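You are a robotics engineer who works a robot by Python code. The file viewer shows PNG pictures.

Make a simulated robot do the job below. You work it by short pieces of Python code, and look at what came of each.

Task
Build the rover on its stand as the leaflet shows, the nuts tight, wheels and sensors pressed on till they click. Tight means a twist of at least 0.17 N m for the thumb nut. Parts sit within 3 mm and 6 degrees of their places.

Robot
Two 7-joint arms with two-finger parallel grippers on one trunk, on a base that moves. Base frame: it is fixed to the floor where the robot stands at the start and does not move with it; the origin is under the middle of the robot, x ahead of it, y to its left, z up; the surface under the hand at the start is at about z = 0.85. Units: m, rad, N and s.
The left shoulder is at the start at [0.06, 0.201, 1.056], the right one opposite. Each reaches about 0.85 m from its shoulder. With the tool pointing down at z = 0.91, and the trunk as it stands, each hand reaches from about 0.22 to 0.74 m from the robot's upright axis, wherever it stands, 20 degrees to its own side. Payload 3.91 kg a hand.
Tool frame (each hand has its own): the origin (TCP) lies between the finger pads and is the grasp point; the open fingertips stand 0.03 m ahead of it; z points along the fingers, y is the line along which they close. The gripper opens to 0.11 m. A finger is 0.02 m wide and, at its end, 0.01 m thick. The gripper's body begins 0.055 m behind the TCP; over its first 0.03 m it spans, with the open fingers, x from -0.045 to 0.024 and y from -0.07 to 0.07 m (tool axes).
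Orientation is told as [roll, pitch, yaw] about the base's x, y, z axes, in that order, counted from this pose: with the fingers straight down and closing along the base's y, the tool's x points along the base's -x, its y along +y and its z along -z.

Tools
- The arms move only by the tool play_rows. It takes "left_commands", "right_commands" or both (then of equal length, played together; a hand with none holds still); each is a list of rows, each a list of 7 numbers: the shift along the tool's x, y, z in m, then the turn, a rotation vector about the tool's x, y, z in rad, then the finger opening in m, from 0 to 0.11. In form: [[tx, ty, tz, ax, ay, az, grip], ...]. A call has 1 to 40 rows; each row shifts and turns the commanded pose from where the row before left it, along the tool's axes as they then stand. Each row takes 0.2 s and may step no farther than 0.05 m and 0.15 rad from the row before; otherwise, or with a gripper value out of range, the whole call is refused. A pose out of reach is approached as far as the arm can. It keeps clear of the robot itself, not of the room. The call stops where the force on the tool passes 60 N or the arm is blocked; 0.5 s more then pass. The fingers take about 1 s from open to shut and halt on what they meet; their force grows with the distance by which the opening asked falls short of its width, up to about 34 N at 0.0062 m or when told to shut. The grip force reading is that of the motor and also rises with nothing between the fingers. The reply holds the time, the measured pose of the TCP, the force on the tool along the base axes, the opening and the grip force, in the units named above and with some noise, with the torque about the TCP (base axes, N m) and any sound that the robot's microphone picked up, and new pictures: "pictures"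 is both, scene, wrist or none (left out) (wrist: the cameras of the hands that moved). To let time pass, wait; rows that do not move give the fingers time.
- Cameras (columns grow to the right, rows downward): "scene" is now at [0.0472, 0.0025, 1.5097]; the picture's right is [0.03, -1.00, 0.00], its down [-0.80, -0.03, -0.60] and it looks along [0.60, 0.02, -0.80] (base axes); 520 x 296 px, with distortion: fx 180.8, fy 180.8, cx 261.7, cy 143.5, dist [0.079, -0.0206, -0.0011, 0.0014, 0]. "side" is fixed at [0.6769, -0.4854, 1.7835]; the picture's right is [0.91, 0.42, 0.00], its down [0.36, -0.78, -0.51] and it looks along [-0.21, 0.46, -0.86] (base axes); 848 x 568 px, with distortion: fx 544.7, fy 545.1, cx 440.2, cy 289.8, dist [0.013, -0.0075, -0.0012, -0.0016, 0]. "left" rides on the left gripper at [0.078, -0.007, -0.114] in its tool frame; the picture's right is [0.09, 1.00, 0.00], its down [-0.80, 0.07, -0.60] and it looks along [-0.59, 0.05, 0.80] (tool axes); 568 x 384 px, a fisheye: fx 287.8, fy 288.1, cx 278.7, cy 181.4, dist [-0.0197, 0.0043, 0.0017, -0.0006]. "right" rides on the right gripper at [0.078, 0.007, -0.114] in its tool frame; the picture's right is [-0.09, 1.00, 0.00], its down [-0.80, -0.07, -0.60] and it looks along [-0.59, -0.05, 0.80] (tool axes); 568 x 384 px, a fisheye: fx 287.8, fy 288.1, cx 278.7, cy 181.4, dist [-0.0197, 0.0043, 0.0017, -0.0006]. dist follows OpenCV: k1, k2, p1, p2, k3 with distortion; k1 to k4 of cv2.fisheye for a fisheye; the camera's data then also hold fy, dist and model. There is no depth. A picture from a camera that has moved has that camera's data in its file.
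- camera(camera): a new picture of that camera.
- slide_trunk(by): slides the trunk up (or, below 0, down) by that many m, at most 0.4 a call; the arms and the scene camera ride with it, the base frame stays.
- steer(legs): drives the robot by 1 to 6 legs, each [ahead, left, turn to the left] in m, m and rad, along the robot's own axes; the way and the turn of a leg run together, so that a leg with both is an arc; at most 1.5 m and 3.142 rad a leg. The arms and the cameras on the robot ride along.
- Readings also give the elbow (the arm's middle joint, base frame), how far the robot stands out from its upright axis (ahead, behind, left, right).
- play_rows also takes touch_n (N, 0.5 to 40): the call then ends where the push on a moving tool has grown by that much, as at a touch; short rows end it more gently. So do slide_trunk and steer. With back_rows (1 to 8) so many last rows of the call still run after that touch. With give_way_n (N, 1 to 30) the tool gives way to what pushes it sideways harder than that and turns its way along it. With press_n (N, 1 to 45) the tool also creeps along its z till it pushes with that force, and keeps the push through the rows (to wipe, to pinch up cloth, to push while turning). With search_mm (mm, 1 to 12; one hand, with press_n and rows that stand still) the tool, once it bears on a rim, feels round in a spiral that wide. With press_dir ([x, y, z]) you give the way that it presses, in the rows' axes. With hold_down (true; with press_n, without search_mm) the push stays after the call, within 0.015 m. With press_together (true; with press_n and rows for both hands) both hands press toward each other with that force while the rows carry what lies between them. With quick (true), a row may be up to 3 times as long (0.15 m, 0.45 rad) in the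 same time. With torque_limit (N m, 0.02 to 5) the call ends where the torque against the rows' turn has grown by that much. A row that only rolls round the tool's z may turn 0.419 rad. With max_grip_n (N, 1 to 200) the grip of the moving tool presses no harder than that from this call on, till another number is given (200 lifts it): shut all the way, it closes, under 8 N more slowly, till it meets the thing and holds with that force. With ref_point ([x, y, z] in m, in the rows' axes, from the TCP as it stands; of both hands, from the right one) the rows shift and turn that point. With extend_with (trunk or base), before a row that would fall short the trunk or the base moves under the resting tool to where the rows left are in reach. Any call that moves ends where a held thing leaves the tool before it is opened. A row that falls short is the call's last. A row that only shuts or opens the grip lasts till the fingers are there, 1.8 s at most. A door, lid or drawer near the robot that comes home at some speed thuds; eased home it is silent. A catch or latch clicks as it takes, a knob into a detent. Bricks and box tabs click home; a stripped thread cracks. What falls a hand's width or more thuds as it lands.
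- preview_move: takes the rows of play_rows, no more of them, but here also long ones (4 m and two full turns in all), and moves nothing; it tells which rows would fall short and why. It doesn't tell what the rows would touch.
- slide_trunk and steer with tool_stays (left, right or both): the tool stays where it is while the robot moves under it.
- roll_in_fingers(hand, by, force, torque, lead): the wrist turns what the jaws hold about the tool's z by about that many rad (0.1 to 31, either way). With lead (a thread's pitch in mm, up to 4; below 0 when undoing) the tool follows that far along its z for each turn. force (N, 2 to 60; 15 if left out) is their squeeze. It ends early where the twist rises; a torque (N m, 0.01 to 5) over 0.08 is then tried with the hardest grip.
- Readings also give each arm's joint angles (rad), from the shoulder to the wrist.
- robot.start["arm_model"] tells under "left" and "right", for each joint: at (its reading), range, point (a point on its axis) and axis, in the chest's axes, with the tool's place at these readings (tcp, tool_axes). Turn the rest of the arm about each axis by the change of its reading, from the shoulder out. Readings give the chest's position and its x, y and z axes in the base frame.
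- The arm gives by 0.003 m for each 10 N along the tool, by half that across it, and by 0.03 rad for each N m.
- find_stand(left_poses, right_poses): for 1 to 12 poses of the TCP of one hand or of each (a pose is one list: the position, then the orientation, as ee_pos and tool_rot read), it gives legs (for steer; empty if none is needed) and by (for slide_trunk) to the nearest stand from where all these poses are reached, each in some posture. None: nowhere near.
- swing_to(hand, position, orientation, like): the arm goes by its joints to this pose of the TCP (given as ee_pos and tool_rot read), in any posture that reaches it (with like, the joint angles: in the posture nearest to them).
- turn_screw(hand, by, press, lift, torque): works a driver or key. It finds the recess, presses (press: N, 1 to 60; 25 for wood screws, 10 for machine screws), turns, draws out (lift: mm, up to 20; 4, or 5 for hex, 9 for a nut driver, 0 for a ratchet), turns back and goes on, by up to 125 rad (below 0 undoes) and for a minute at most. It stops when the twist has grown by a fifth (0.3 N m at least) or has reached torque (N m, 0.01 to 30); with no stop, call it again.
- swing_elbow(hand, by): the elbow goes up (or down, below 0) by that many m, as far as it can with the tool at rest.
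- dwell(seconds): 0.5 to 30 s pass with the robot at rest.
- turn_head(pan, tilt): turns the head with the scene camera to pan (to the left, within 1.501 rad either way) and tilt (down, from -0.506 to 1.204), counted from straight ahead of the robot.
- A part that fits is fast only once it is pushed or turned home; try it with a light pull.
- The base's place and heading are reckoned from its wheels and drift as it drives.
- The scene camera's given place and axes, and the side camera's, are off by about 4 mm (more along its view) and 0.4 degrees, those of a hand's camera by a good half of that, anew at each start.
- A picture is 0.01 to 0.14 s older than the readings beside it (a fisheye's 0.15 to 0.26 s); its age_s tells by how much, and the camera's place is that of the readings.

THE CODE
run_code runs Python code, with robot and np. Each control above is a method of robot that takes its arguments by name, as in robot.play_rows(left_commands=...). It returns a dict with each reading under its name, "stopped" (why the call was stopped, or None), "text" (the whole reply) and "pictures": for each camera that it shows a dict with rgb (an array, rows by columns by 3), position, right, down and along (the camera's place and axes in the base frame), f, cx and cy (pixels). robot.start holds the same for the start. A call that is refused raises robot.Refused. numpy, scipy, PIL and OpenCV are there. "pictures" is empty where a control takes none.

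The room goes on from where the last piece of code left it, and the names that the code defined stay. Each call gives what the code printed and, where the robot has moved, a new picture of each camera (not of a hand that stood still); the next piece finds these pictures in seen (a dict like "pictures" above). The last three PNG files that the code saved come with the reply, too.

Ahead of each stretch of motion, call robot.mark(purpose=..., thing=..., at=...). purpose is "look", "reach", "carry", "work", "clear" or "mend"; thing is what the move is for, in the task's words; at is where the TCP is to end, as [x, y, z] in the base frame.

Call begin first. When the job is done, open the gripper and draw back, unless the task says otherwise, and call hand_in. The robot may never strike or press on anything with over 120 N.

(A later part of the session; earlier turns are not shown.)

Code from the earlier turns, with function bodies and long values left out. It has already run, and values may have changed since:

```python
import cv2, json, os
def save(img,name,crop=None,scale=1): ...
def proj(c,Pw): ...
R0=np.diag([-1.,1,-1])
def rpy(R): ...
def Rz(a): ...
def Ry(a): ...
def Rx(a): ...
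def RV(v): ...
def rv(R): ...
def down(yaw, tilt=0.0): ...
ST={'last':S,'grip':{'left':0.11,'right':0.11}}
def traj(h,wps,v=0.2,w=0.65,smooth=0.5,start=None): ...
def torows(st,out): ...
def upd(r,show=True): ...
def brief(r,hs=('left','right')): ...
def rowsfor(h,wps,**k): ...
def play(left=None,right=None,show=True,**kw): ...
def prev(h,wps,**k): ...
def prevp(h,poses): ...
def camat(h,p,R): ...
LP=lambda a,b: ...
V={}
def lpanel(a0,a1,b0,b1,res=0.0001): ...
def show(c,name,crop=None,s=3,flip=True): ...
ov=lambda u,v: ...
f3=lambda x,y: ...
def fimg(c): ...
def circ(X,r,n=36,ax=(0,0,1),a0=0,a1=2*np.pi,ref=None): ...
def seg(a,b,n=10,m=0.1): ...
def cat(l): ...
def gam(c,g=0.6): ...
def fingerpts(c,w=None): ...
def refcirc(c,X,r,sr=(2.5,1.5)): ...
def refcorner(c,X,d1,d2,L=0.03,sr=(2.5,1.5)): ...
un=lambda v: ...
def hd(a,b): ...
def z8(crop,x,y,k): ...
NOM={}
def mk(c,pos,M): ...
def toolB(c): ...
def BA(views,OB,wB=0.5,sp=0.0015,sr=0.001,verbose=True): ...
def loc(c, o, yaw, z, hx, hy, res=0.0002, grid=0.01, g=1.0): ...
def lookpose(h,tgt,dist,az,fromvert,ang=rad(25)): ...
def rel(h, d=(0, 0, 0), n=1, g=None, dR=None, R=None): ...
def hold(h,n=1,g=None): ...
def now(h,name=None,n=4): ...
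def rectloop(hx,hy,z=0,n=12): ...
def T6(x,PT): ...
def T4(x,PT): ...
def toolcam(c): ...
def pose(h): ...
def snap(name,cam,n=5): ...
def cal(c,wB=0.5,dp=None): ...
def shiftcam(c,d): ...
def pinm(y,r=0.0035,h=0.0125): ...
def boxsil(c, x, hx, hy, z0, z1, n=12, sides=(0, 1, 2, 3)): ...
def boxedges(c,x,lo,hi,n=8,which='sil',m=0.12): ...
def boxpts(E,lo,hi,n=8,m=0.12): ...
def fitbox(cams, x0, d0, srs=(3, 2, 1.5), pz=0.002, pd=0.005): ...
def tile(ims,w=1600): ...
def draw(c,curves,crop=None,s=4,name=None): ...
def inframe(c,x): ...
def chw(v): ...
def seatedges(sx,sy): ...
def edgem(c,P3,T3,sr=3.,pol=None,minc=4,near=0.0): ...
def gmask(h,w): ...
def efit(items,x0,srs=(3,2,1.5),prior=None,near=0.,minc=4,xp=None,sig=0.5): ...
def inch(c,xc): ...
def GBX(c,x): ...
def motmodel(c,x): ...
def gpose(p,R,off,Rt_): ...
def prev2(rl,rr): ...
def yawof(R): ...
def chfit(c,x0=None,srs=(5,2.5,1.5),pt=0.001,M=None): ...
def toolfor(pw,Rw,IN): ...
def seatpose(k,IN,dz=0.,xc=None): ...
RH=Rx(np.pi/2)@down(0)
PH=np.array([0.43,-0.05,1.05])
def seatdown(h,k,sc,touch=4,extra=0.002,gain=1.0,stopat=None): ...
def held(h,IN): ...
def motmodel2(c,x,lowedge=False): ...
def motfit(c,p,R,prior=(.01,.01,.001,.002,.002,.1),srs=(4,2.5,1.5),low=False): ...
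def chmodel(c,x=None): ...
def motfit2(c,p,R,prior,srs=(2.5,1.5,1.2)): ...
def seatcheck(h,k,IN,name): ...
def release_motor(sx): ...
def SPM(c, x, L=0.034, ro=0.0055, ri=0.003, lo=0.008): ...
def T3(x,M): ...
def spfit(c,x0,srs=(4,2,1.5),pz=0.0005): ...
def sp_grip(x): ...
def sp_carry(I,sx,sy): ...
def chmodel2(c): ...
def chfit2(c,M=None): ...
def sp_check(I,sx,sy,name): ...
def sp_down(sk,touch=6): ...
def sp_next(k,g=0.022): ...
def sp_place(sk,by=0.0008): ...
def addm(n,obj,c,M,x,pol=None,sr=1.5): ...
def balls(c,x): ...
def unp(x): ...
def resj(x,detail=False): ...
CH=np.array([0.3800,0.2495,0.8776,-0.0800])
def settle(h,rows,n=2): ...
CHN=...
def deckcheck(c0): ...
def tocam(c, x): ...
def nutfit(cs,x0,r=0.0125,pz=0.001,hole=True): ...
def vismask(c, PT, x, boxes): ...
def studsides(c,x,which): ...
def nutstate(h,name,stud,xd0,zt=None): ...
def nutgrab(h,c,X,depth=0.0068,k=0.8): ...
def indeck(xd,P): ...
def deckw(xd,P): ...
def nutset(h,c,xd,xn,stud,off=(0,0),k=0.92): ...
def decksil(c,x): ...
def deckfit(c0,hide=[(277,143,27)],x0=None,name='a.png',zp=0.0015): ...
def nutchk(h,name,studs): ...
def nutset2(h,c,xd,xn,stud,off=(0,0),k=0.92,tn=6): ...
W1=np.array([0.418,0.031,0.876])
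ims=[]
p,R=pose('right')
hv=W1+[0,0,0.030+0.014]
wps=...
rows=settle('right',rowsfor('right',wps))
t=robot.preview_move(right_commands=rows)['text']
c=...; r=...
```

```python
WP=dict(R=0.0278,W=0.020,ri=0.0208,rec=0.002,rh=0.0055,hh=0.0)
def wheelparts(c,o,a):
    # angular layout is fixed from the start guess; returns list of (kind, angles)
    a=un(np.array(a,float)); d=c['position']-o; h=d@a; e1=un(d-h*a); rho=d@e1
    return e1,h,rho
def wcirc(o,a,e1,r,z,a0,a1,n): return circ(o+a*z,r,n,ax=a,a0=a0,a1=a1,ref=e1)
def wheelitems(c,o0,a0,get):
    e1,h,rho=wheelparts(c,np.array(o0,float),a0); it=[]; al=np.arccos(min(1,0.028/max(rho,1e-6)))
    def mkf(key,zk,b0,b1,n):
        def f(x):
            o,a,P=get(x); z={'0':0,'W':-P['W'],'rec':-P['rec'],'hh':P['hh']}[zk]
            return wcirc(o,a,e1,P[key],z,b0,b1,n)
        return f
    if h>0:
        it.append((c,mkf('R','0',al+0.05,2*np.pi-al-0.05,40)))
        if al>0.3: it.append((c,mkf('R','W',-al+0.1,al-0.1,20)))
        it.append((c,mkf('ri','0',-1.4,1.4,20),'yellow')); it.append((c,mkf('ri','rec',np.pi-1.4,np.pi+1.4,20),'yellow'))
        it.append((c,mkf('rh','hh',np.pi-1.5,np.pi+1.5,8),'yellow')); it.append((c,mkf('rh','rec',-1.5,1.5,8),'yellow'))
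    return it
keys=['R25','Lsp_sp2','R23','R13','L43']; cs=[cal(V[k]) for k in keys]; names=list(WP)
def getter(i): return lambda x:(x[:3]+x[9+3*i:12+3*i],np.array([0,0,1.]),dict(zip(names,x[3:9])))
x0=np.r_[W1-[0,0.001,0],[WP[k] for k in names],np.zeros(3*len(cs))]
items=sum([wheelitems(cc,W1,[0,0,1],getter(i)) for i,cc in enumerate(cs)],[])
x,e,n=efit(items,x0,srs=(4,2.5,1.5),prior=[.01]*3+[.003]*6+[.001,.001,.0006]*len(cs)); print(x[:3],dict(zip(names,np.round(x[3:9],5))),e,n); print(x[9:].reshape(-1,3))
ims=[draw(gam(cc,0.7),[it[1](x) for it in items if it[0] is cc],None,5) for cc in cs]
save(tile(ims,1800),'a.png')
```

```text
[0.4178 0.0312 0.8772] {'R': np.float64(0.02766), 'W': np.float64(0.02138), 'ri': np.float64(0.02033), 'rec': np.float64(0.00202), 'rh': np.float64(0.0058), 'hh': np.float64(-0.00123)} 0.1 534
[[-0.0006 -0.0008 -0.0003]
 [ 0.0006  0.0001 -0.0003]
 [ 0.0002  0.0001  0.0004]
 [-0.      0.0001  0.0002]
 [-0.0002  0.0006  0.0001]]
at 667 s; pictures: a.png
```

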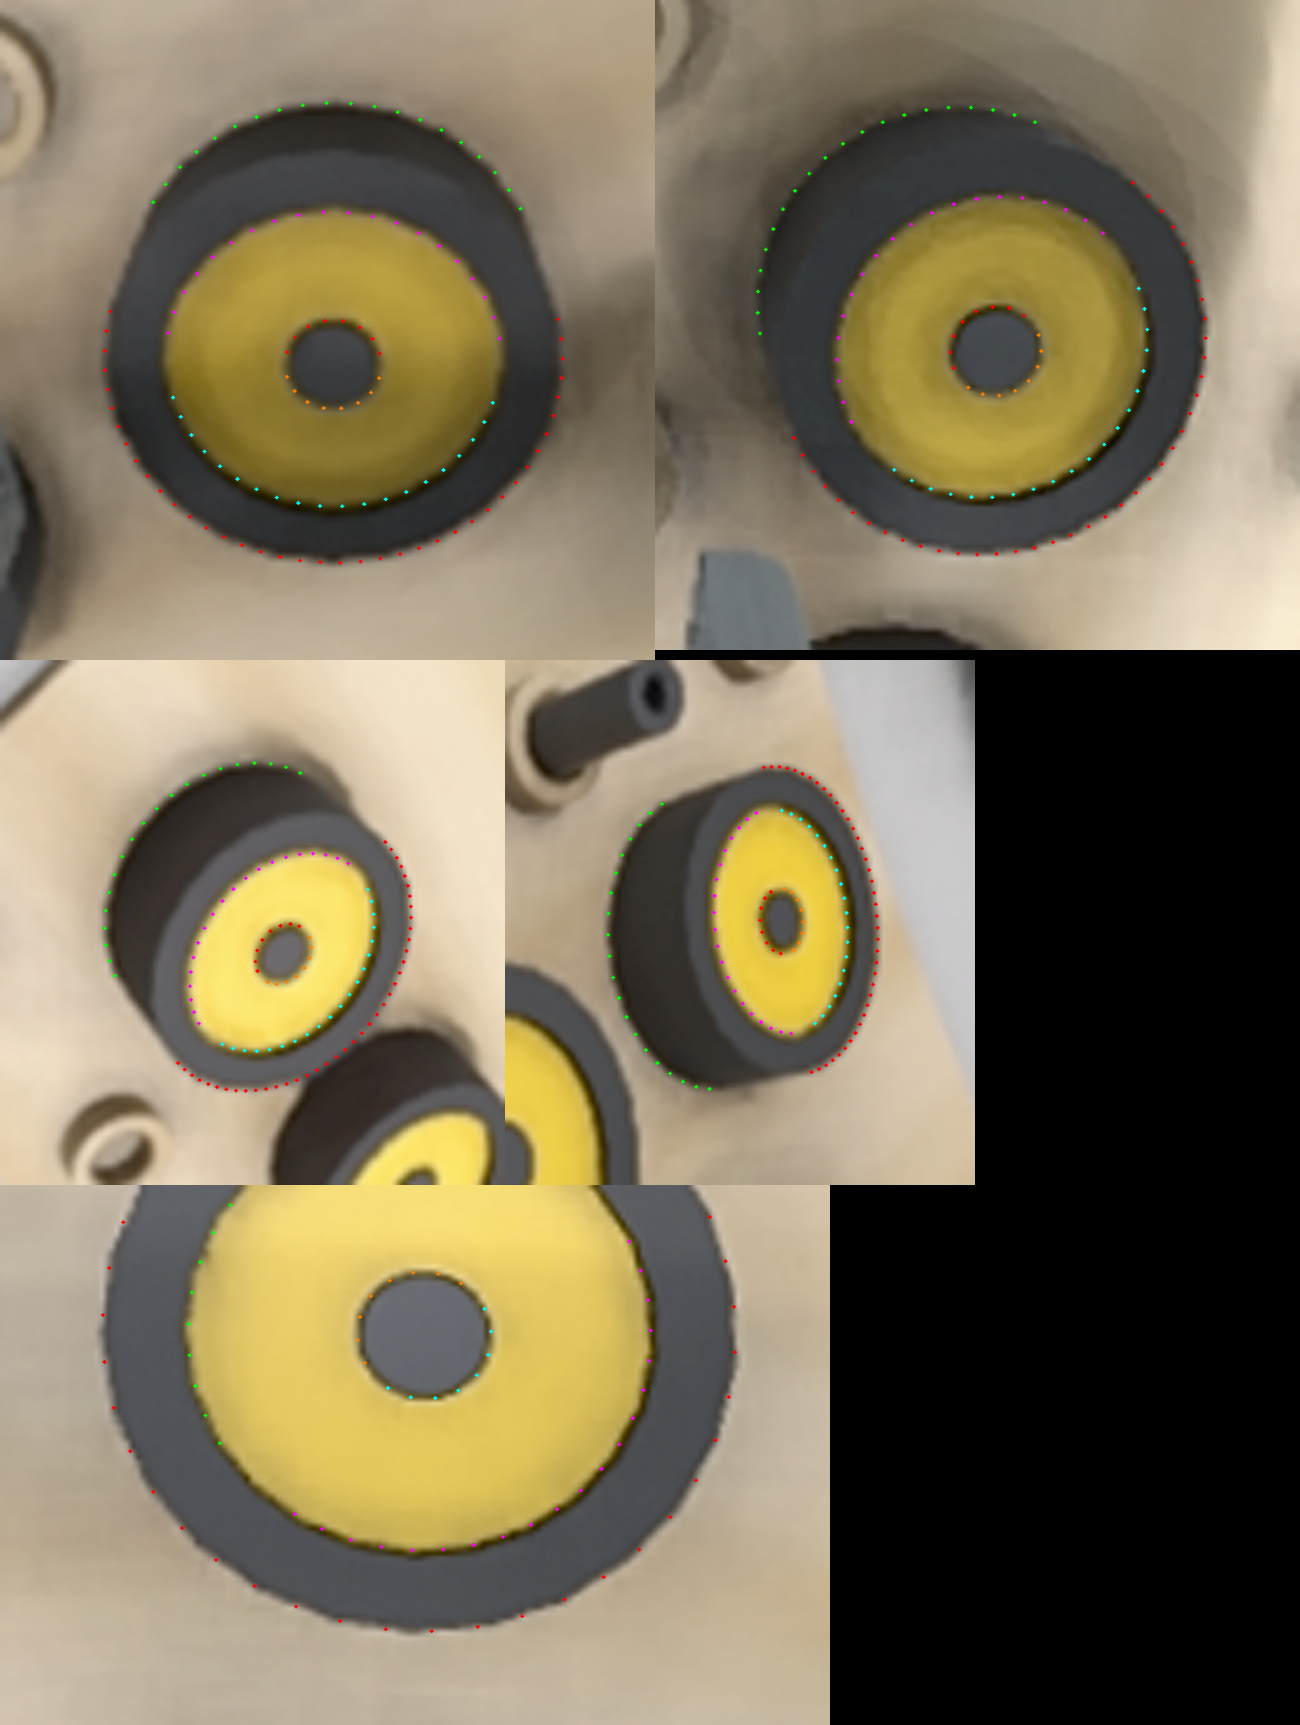

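```python
WP=dict(zip(names,map(float,x[3:9]))); RW=WP['R']; WW=WP['W']
def wheelfit(cs,o,a,pp=(.01,.01,.01),pa=0.03,srs=(4,2.5,1.5),name=None):
    if isinstance(cs,dict): cs=[cs]
    a=un(np.array(a,float)); e1=un(np.cross(a,[0.3,0.5,0.8])); e2=np.cross(a,e1)
    get=lambda x:(x[:3],un(a+x[3]*e1+x[4]*e2),WP)
    items=sum([wheelitems(cc,o,a,get) for cc in cs],[])
    x,e,n=efit(items,[*o,0,0],srs=srs,prior=[*pp,pa,pa])
    if name: save(tile([draw(gam(cc,0.7),[it[1](x) for it in items if it[0] is cc],None,5) for cc in cs],1800),name)
    return x[:3],get(x)[1],e,n
o,a,e,n=wheelfit(c,[0.4172,0.0304,0.877],[0,0,1],pa=0.001); print(o,a,e,n)
d=o+[0,0,0.030-0.014]-c['P']; print(d)
robot.mark(purpose='reach',thing='wheel',at=[float(v) for v in c['P']+d])
rows=rel('right',[d[0]*0.8,d[1]*0.8,d[2]*0.4],1,g=0.066)+rel('right',[0,0,d[2]*0.6],2,g=0.066)+hold('right',1,0.066)+hold('right',1,0.0)
r=play(right=rows)
c0=snap('R26','right'); tl=toolcam(c0)
oi,ai,e,n=wheelfit(tl,[0,0,-0.016],[0,0,1],name='a.png'); print(oi,ai,e,n)
```

```text
[0.4173 0.0303 0.8769] [-0.0001  0.0001  1.    ] 0.11 116
[ 0.0006 -0.0005 -0.0267]
t 669.8 stopped: None
  r p [0.418, 0.0301, 0.8943] rot [-0.002, 0.0, -0.402] F [0.2, -0.1, 2.0] M [0.02, 0.0, 0.0] w 0.0545 gf 34.0
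  > left_mean force: [0.03, -0.09, 0.03]
  > right_mean force: [-0.08, 0.13, 0.74]
  > right joints allow a turn about the tool's z of: [2.793, -4.712]
[-0.0002  0.0001 -0.0164] [-0.0022  0.0013  1.    ] 0.11 102
at 670 s; pictures: scene, right, side, a.png
```

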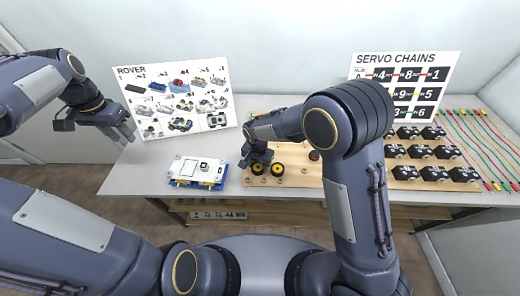

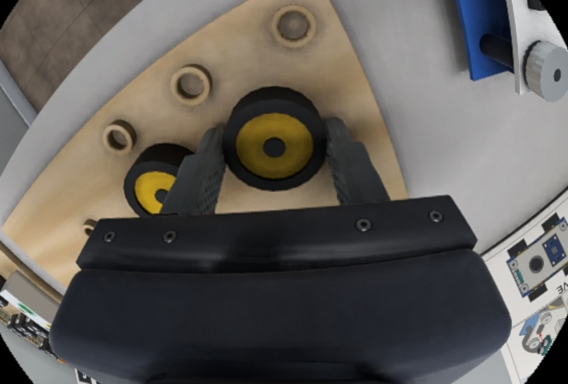

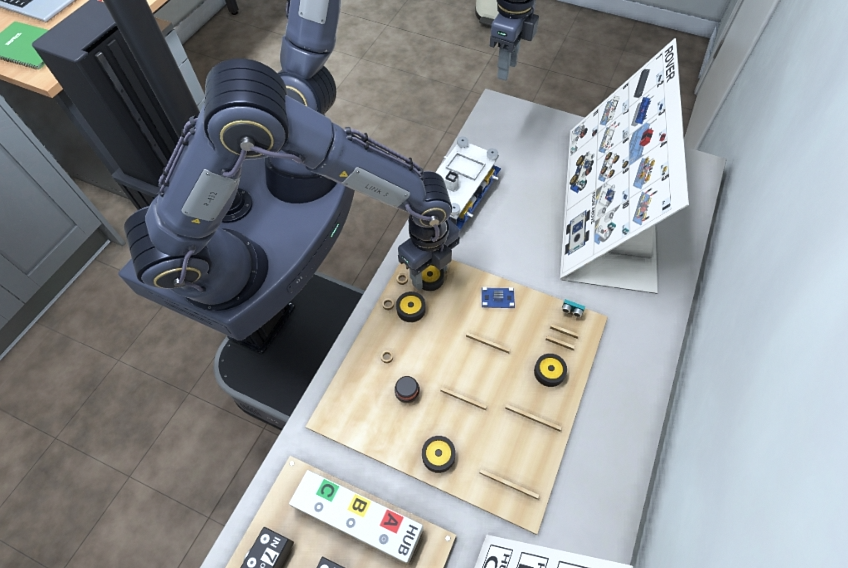

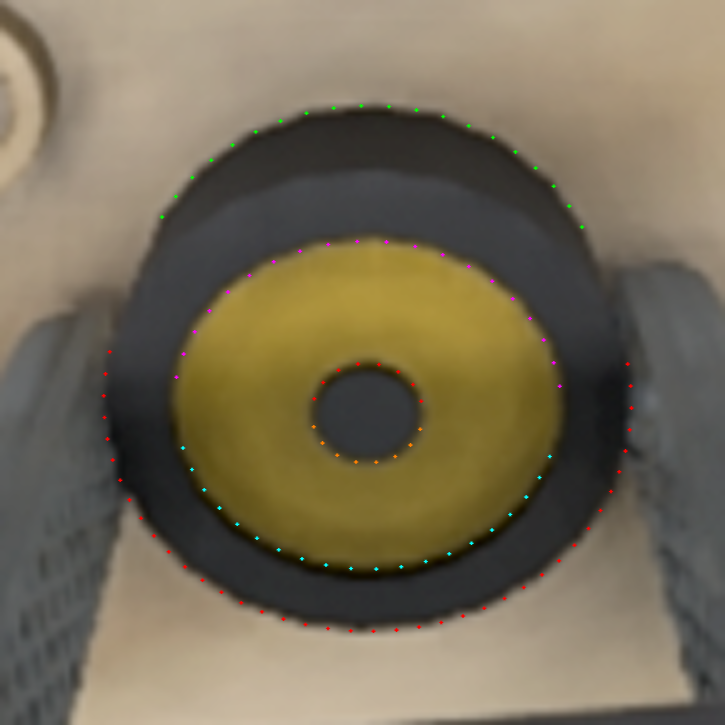

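```python
p,R=pose('right')
robot.mark(purpose='carry',thing='wheel',at=[float(v) for v in PH])
rr=settle('right',rowsfor('right',[dict(p=p+[0,0,0.05],R=R,v=0.15),dict(p=[0.425,-0.01,1.0],R=Rx(0.5)@down(-0.25)),dict(p=PH,R=RH)]))
rl=hold('left',5)+rowsfor('left',[dict(p=[0.43,0.165,1.125],R=down(0.0),g=0.072,v=0.15)])
if prev2(rl,rr):
    r=play(left=rl,right=rr)
    c0=snap('L54','left'); c=cal(c0); cr0=snap('R27','right')
    oi,ai,e,n=wheelfit(toolcam(cr0),oi,ai); print(oi,ai,e,n)
    cr=cal(cr0); ow=cr['P']+cr['R']@R0@oi; aw=cr['R']@R0@ai; print(ow,aw)
    draw(gam(c,0.7),[circ(ow-aw*WW,RW,18,ax=aw),circ(ow,RW,18,ax=aw)],None,10,'a.png')
```

```text
19 every row is in reach
t 674.5 stopped: None
  l p [0.4286, 0.161, 1.1264] rot [0.001, -0.001, 0.0] F [0.8, 0.6, 0.0] M [0.03, -0.01, 0.0] w 0.0724 gf 0.0
  r p [0.4283, -0.049, 1.0481] rot [1.576, 0.002, -0.004] F [0.1, 0.1, -0.6] M [-0.02, 0.0, 0.01] w 0.0545 gf 34.3
  > left_mean force: [-0.11, -0.24, -0.09]
  > right_mean force: [-0.09, -0.03, -0.53]
  > left joints allow a turn about the tool's z of: [3.491, -2.618]
  > right joints allow a turn about the tool's z of: [4.014, -3.84]
[-0.0003  0.0001 -0.0167] [0.0012 0.0017 1.    ] 0.12 101
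[ 0.428  -0.0333  1.0489] [-0.0027 -1.     -0.0036]
at 674 s; pictures: scene, right, left, side, a.png
```

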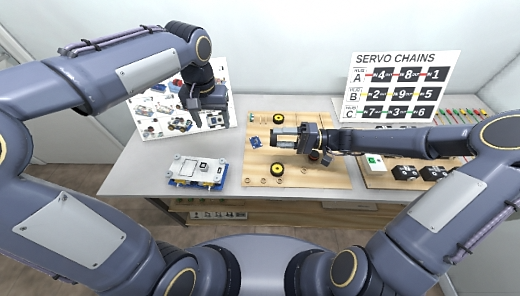

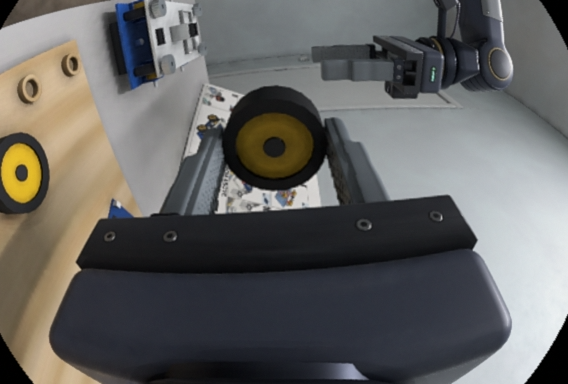

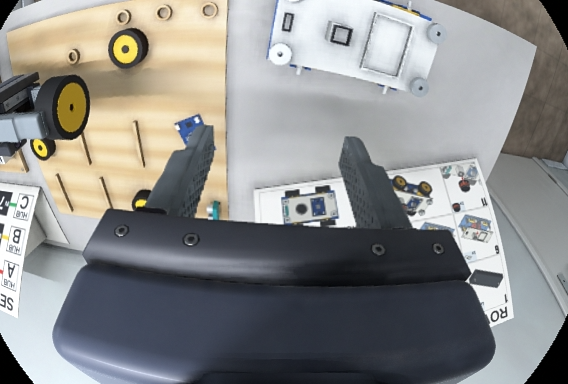

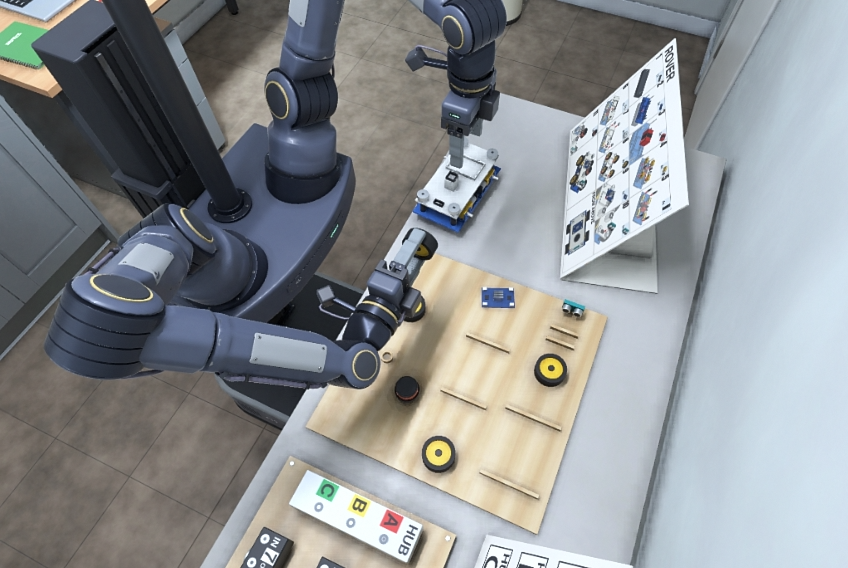

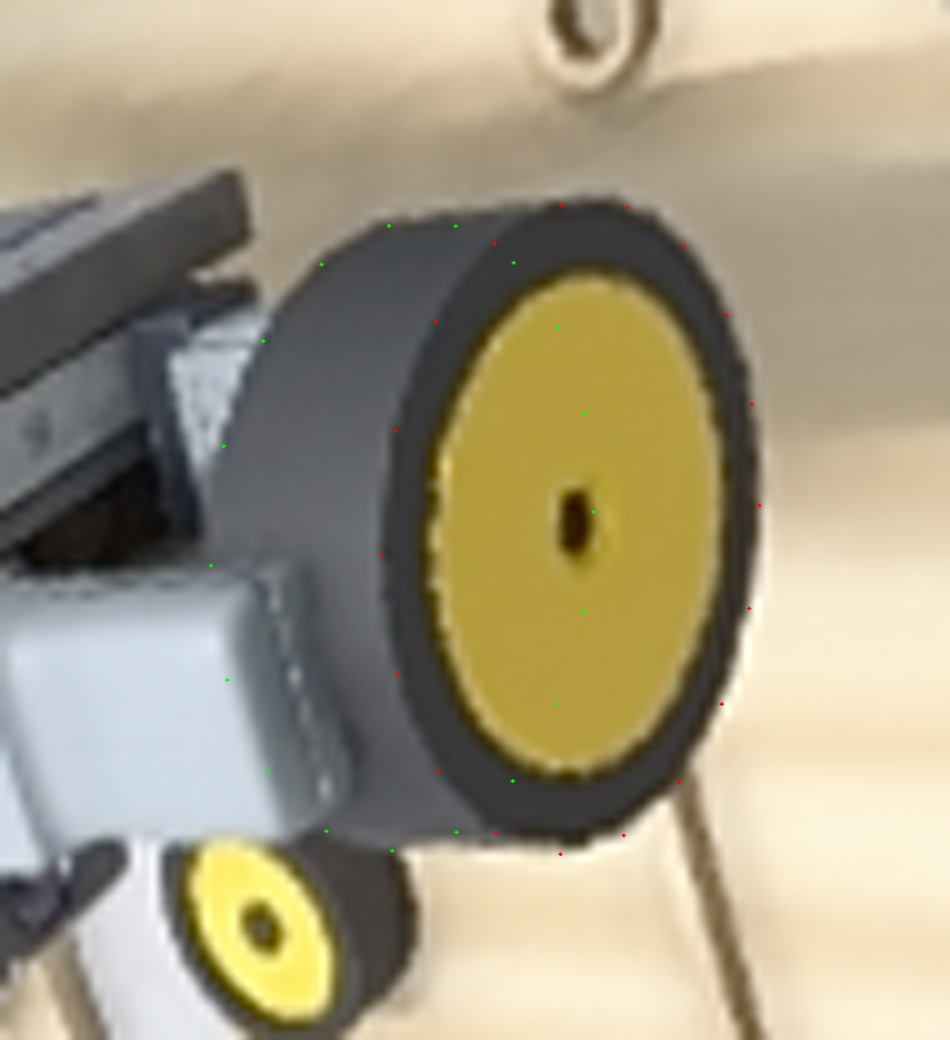

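```python
def takepose(ow,aw):
    # left tool upright, camera on the wheel's outer side
    xu=-un(aw); yu=un(np.cross([0,0,1.],xu)); zu=np.cross(xu,yu); Ru=np.c_[xu,yu,zu]
    return ow-aw*0.0085+zu*0.020,Ru@R0
pt,Rt_=takepose(ow,aw); print(pt,rpy(Rt_))
robot.mark(purpose='reach',thing='wheel',at=[float(v) for v in pt])
pre=pt-aw*0.035
rl=settle('left',rowsfor('left',[dict(p=pre+[0,0.045,0.02],R=Rz(-0.25)@Rt_,g=0.072,w=0.7),dict(p=pre,R=Rt_,v=0.08)]))
t=robot.preview_move(left_commands=rl)['text']; print(t)
if 'short' not in t:
    r=play(left=rl)
    c0=snap('L55','left'); c=cal(c0)
    o,a,e,n=wheelfit(c,ow,aw,name='a.png'); print(o,a,e,n)
    show(V['R27'],'b.png',crop=(90,0,230,110),s=8)
```

```text
[ 0.4281 -0.0249  1.0689] [ 0.     -0.0036  1.5681]
every row is in reach
t 678.1 stopped: None
  l p [0.4314, 0.0095, 1.0689] rot [-0.003, -0.002, 1.567] F [0.0, 0.1, 0.9] M [0.0, 0.01, 0.02] w 0.0724 gf 0.0
  > left_mean force: [-0.24, 0.01, -0.24]
  > right_mean force: [0.28, 0.11, -0.1]
  > left joints allow a turn about the tool's z of: [5.76, -1.745]
[ 0.4288 -0.0338  1.0494] [-0.0012 -1.     -0.0013] 0.19 73
at 678 s; pictures: scene, left, side, a.png, b.png
```

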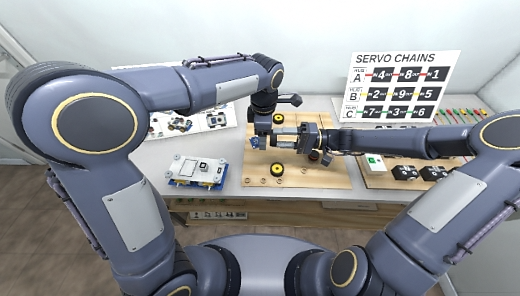

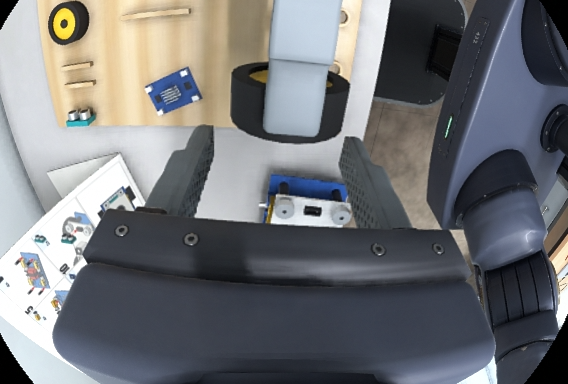

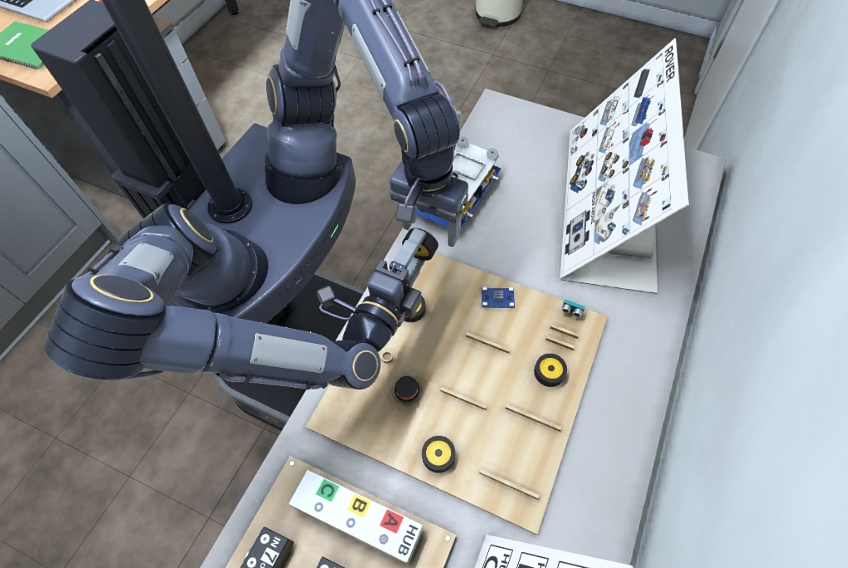

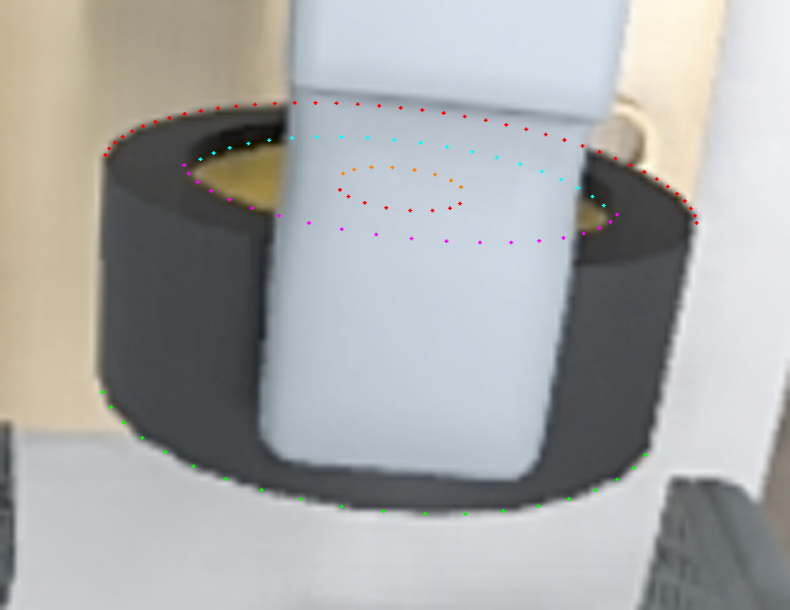

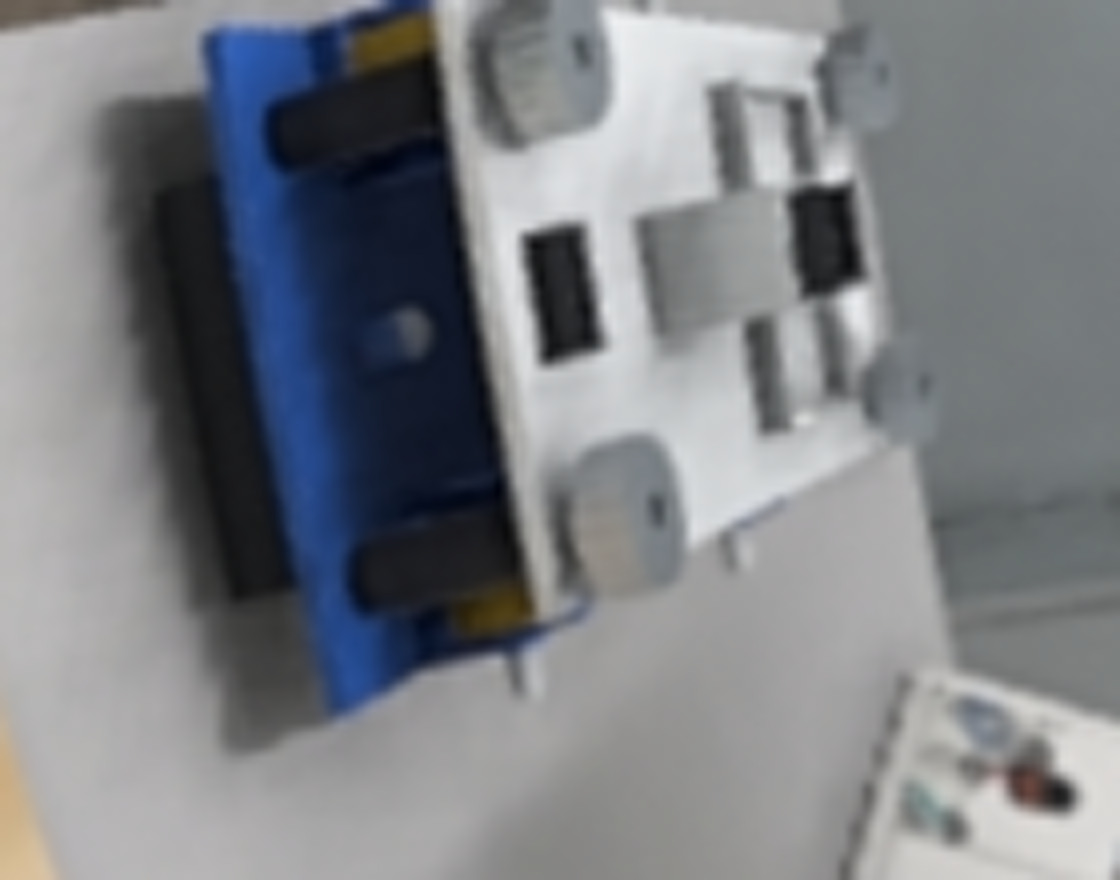

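```python
def takewheel(c,o,a):
    pt,Rt_=takepose(o,a); d=pt-c['P']; dR=rv(Rt_@c['R'].T); print(d,dR)
    lat=d+a*(-(d@a))
    rows=rel('left',lat*0.9+a*(d@a)*0.35,1,g=0.068,dR=dR)+rel('left',a*(d@a)*0.63,2,g=0.068)+hold('left',1,0.068)+hold('left',1,0.0)
    r=play(left=rows)
    assert 0.052<r['left_width']<0.058
    robot.mark(purpose='clear',thing='wheel',at=[float(v) for v in pose('right')[0]])
    r=play(right=hold('right',1,0.074))
takewheel(c,o,un(a+aw))
c0=snap('L56','left'); tl=toolcam(c0)
ol,al,e,n=wheelfit(tl,[-0.0085,0,-0.020],[-1,0,0],name='a.png'); print(ol,al,e,n)
```

```text
[-0.0021 -0.0357  0.0007] [0.0005 0.001  0.002 ]
t 680.2 stopped: None
  l p [0.4279, -0.0246, 1.0708] rot [0.002, -0.005, 1.567] F [2.5, -1.2, 0.7] M [0.0, -0.04, 0.0] w 0.0543 gf 33.6
  > left_mean force: [0.97, 0.11, 0.03]
  > right_mean force: [-1.11, 0.26, 0.03]
  > left joints allow a turn about the tool's z of: [5.934, -1.571]
t 681.0 stopped: None
  r p [0.43, -0.0497, 1.0491] rot [1.578, 0.001, 0.001] F [-0.6, -0.6, 0.7] M [0.04, 0.0, -0.01] w 0.0735 gf 0.2
  > left_mean force: [1.13, -0.16, -0.09]
  > right_mean force: [-1.39, 0.01, 0.57]
  > right joints allow a turn about the tool's z of: [4.014, -3.84]
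[-0.0096 -0.     -0.0207] [-1.     -0.001   0.0057] 0.17 38
at 681 s; pictures: scene, right, left, side, a.png
```

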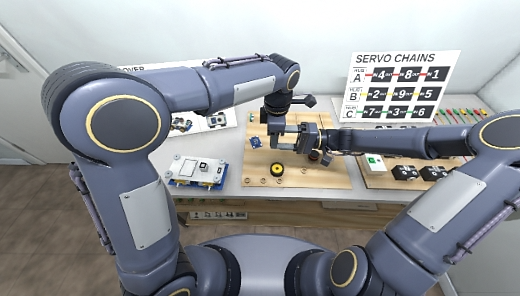

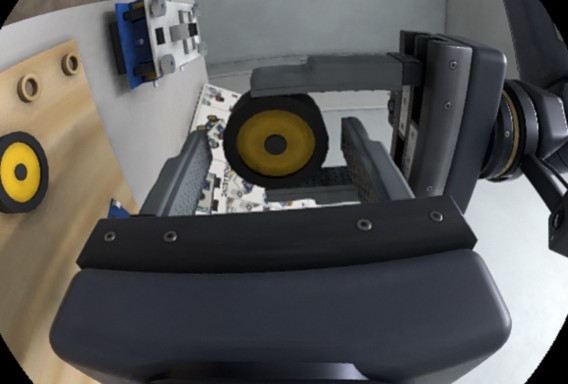

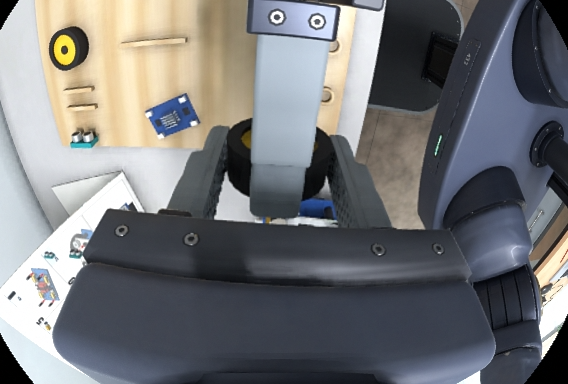

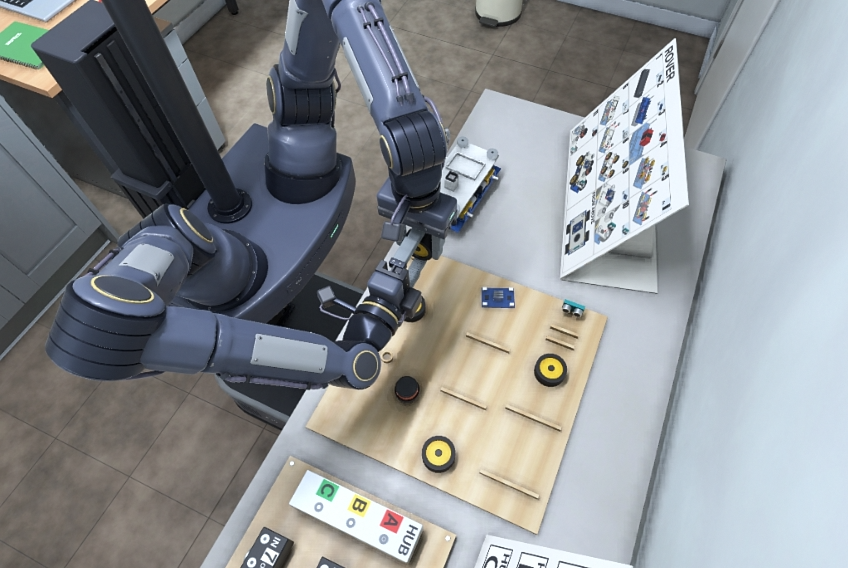

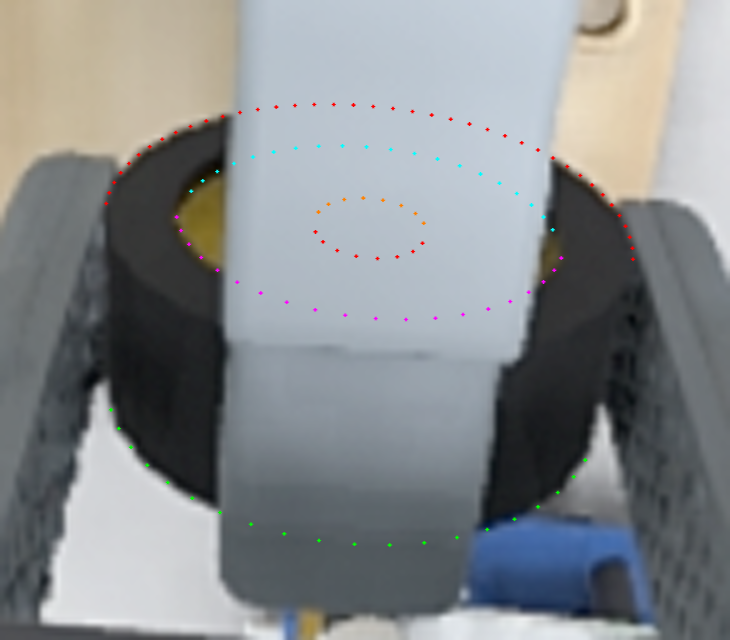

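```python
def shaftitems(c,xc,sx,get):
    # silhouette lines of the shaft in chassis frame xc ; get(x)->(Y,z,Xtip)
    cl=RV(xc[3:]).T@(c['position']-xc[:3])
    def f(x):
        Y,z,Xt=get(x); d=un(np.array([0,cl[1]-Y,cl[2]-z])); t=np.array([0,-d[2],d[1]]); l=[]
        for s_ in(-1,1): l.append(seg(np.array([sx*0.058,Y,z])+s_*t*0.0027,np.array([sx*0.0635,Y,z])+s_*t*0.0027,6,0))
        return T6(xc,cat(l))
    return [(c,f)]
FV={}
for k in['L41','L44','L45']:
    cc=cal(V[k]); xc,e,n,M=chfit2(cc,CHN); FV[k]=(cc,xc); print(k,xc,e,n,RV(xc[3:]).T@(cc['position']-xc[:3]))
SH={}
for sy in(1,-1):
    it=sum([shaftitems(cc,xc,-1,lambda x:(x[0],x[1],0.065)) for cc,xc in FV.values()],[])
    x,e,n=efit(it,[sy*0.0582,0.011],srs=(2,1.5),prior=[.002,.002]); print(sy,x,e,n); SH[(-1,sy)]=x
    save(tile([draw(i[0],[i[1](x)],None,8) for i in it]),'b.png' if sy>0 else 'c.png')
def wheeltool(X,Y,z,sx,ol,al,xc=None):
    # tool pose that puts the wheel's inner face centre at chassis (X,Y,z), outward normal sx*X ; upright hand
    Rc_=Rz(CH[3]) if xc is None else RV(xc[3:]); oc=CH[:3] if xc is None else xc[:3]
    return None
p,R=pose('left'); Rn=down(CH[3]); inner=ol-al*WW
hv=chw([-0.072,0.0582,0.011])-Rz(CH[3])@inner; print(hv)
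robot.mark(purpose='carry',thing='wheel',at=[float(v) for v in hv+[0.016,0,0]])
wps=[dict(p=p+[0,0.045,0],R=R,v=0.12),dict(p=[0.34,0.19,1.03],R=down(0.5),w=0.7),dict(p=hv+[-0.012,-0.015,0.065],R=Rn,w=0.7),dict(p=hv+[-0.006,0,0.008],v=0.12),dict(p=hv,v=0.04)]
rows=settle('left',rowsfor('left',wps)); t=robot.preview_move(left_commands=rows)['text']; print(len(rows),t)
```

```text
L41 [ 0.381   0.2505  0.8773 -0.     -0.     -0.0796] 0.11 69 [-0.0792 -0.0382  0.1886]
L44 [ 0.3808  0.2513  0.8757  0.0001 -0.     -0.0795] 0.11 71 [-0.1166  0.0782  0.2049]
L45 [ 0.3802  0.2512  0.8769  0.     -0.     -0.0801] 0.11 72 [-0.1152  0.0789  0.1905]
1 [0.0576 0.0117] 0.45 36
-1 [-0.0587  0.0102] 0.17 29
[0.3012 0.3142 0.9095]
22 every row is in reach
at 681 s; pictures: scene, side, b.png, c.png
```

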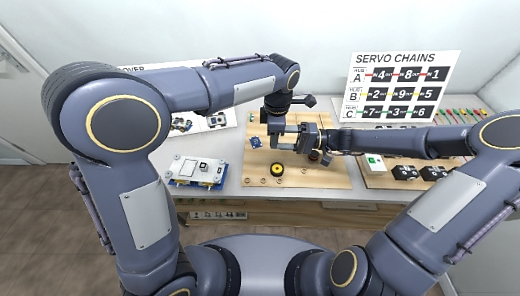

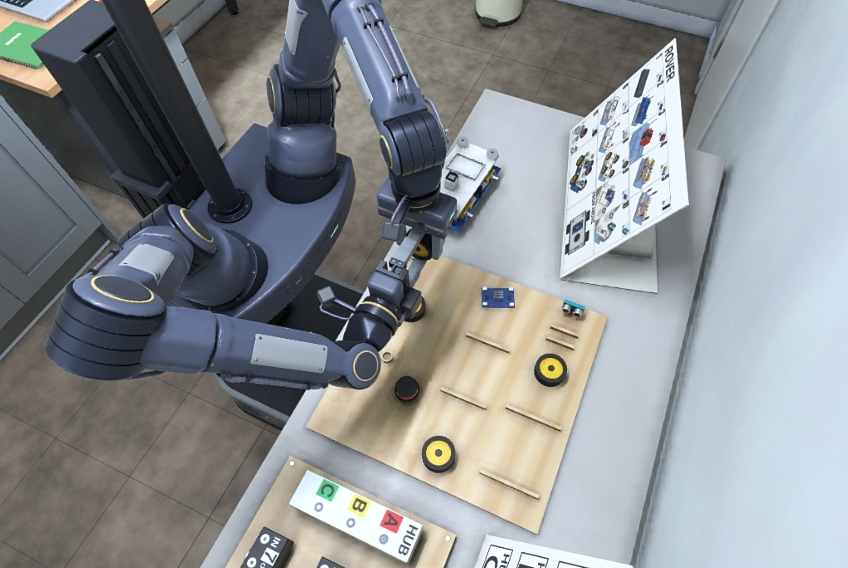

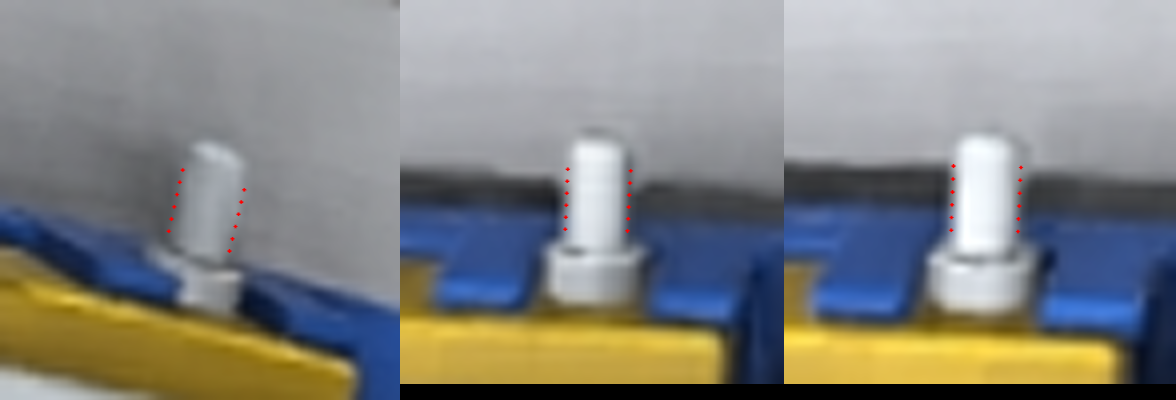

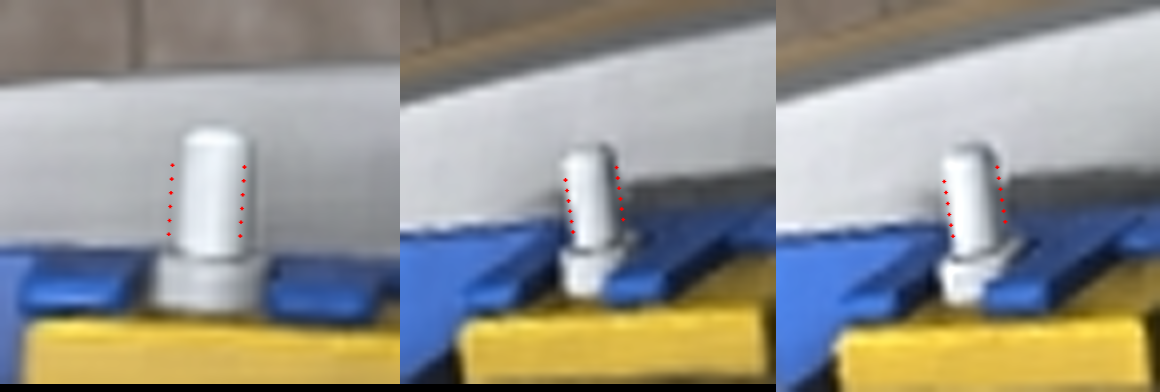

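```python
r=play(left=rows)
c0=snap('L57','left'); c=cal(c0); tl=toolcam(c0); snap('S10','side'); snap('R28','right')
ol,al,e,n=wheelfit(tl,ol,al,name='b.png'); print(ol,al,e,n)
show(c0,'a.png',s=2.5)
```

```text
t 685.5 stopped: None
  l p [0.3013, 0.3151, 0.9069] rot [-0.004, -0.005, -0.077] F [0.1, -0.1, 0.2] M [0.04, 0.01, -0.04] w 0.0543 gf 33.8
  > left_mean force: [0.06, 0.07, -0.17]
  > right_mean force: [0.1, -0.07, 0.06]
  > left joints allow a turn about the tool's z of: [2.967, -4.712]
[-0.0101 -0.0001 -0.0202] [-1.     -0.0036 -0.009 ] 0.21 104
at 686 s; pictures: scene, left, side, b.png, a.png
```

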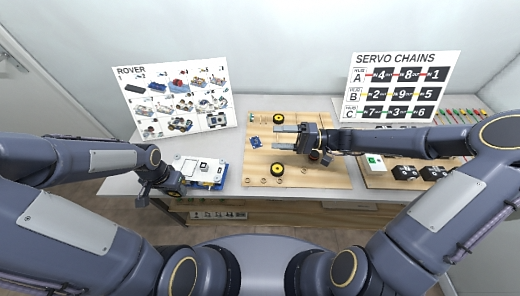

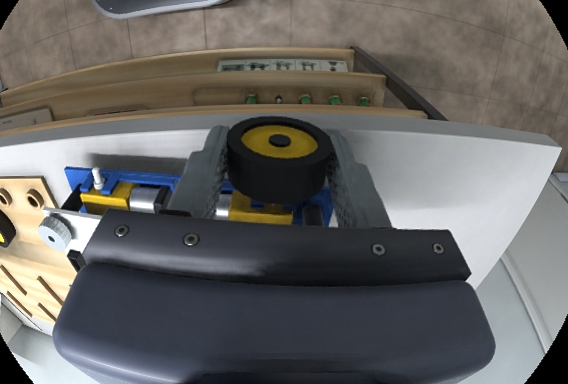

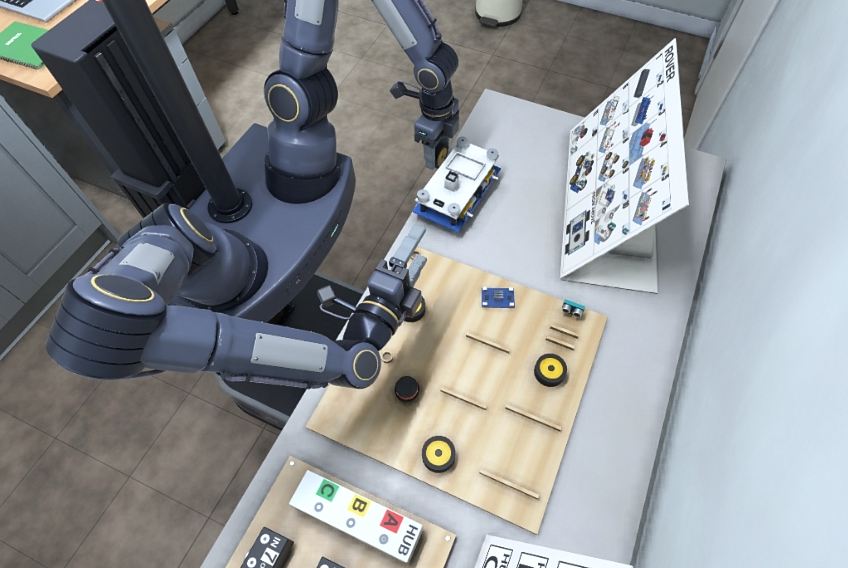

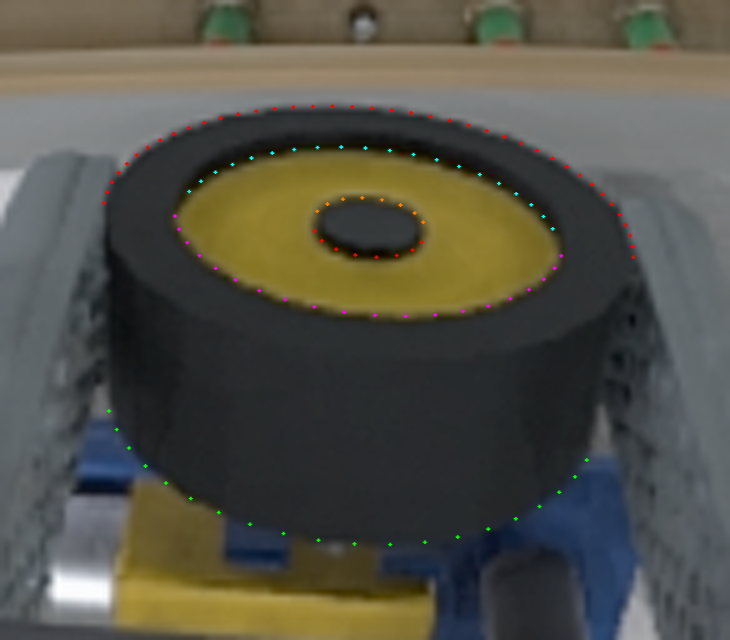

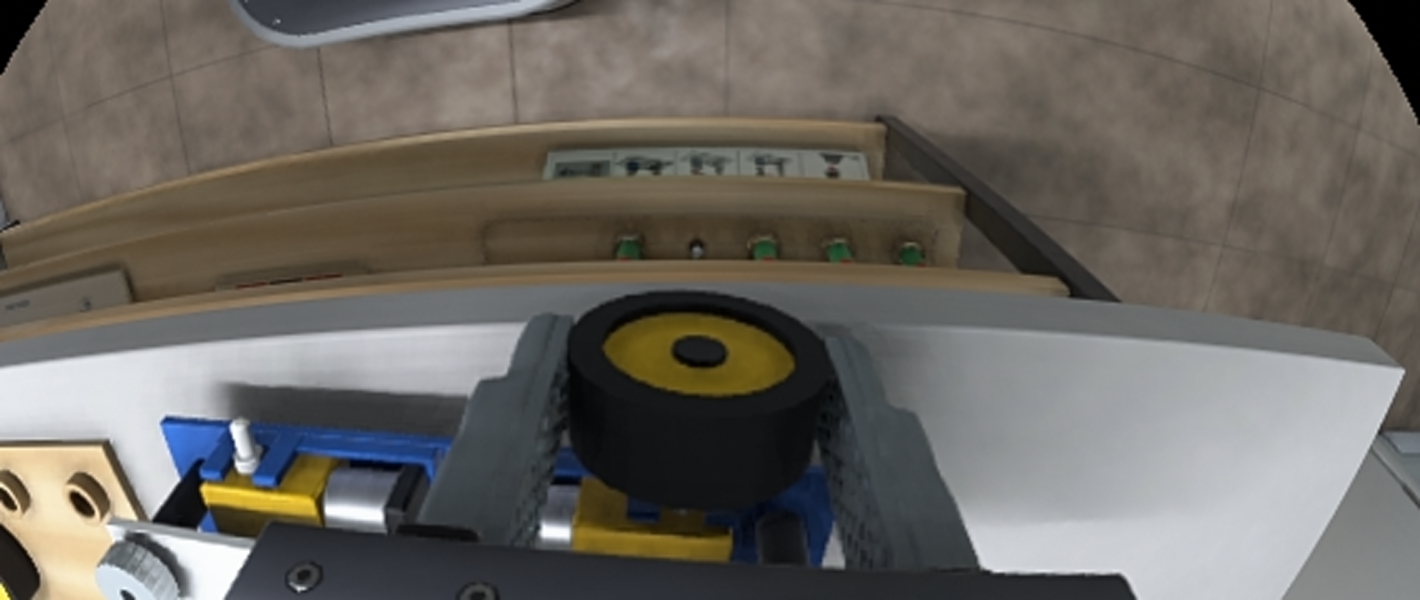

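```python
print(np.unique(np.round(CHN[0][:,2],4)),np.unique(np.round(CHN[0][:,0],4))[:6])
xc,e,n,M=chfit2(c,CHN); print(xc,e,n)
draw(gam(c,0.7),[M],(50,150,350,240),6,'a.png');
```

```text
[-0.003  0.   ] [-0.055  -0.0535 -0.0524 -0.0513 -0.0502 -0.0491]
[ 0.38    0.2519  0.8775 -0.0001 -0.     -0.0787] 0.08 34
at 686 s; pictures: a.png
```

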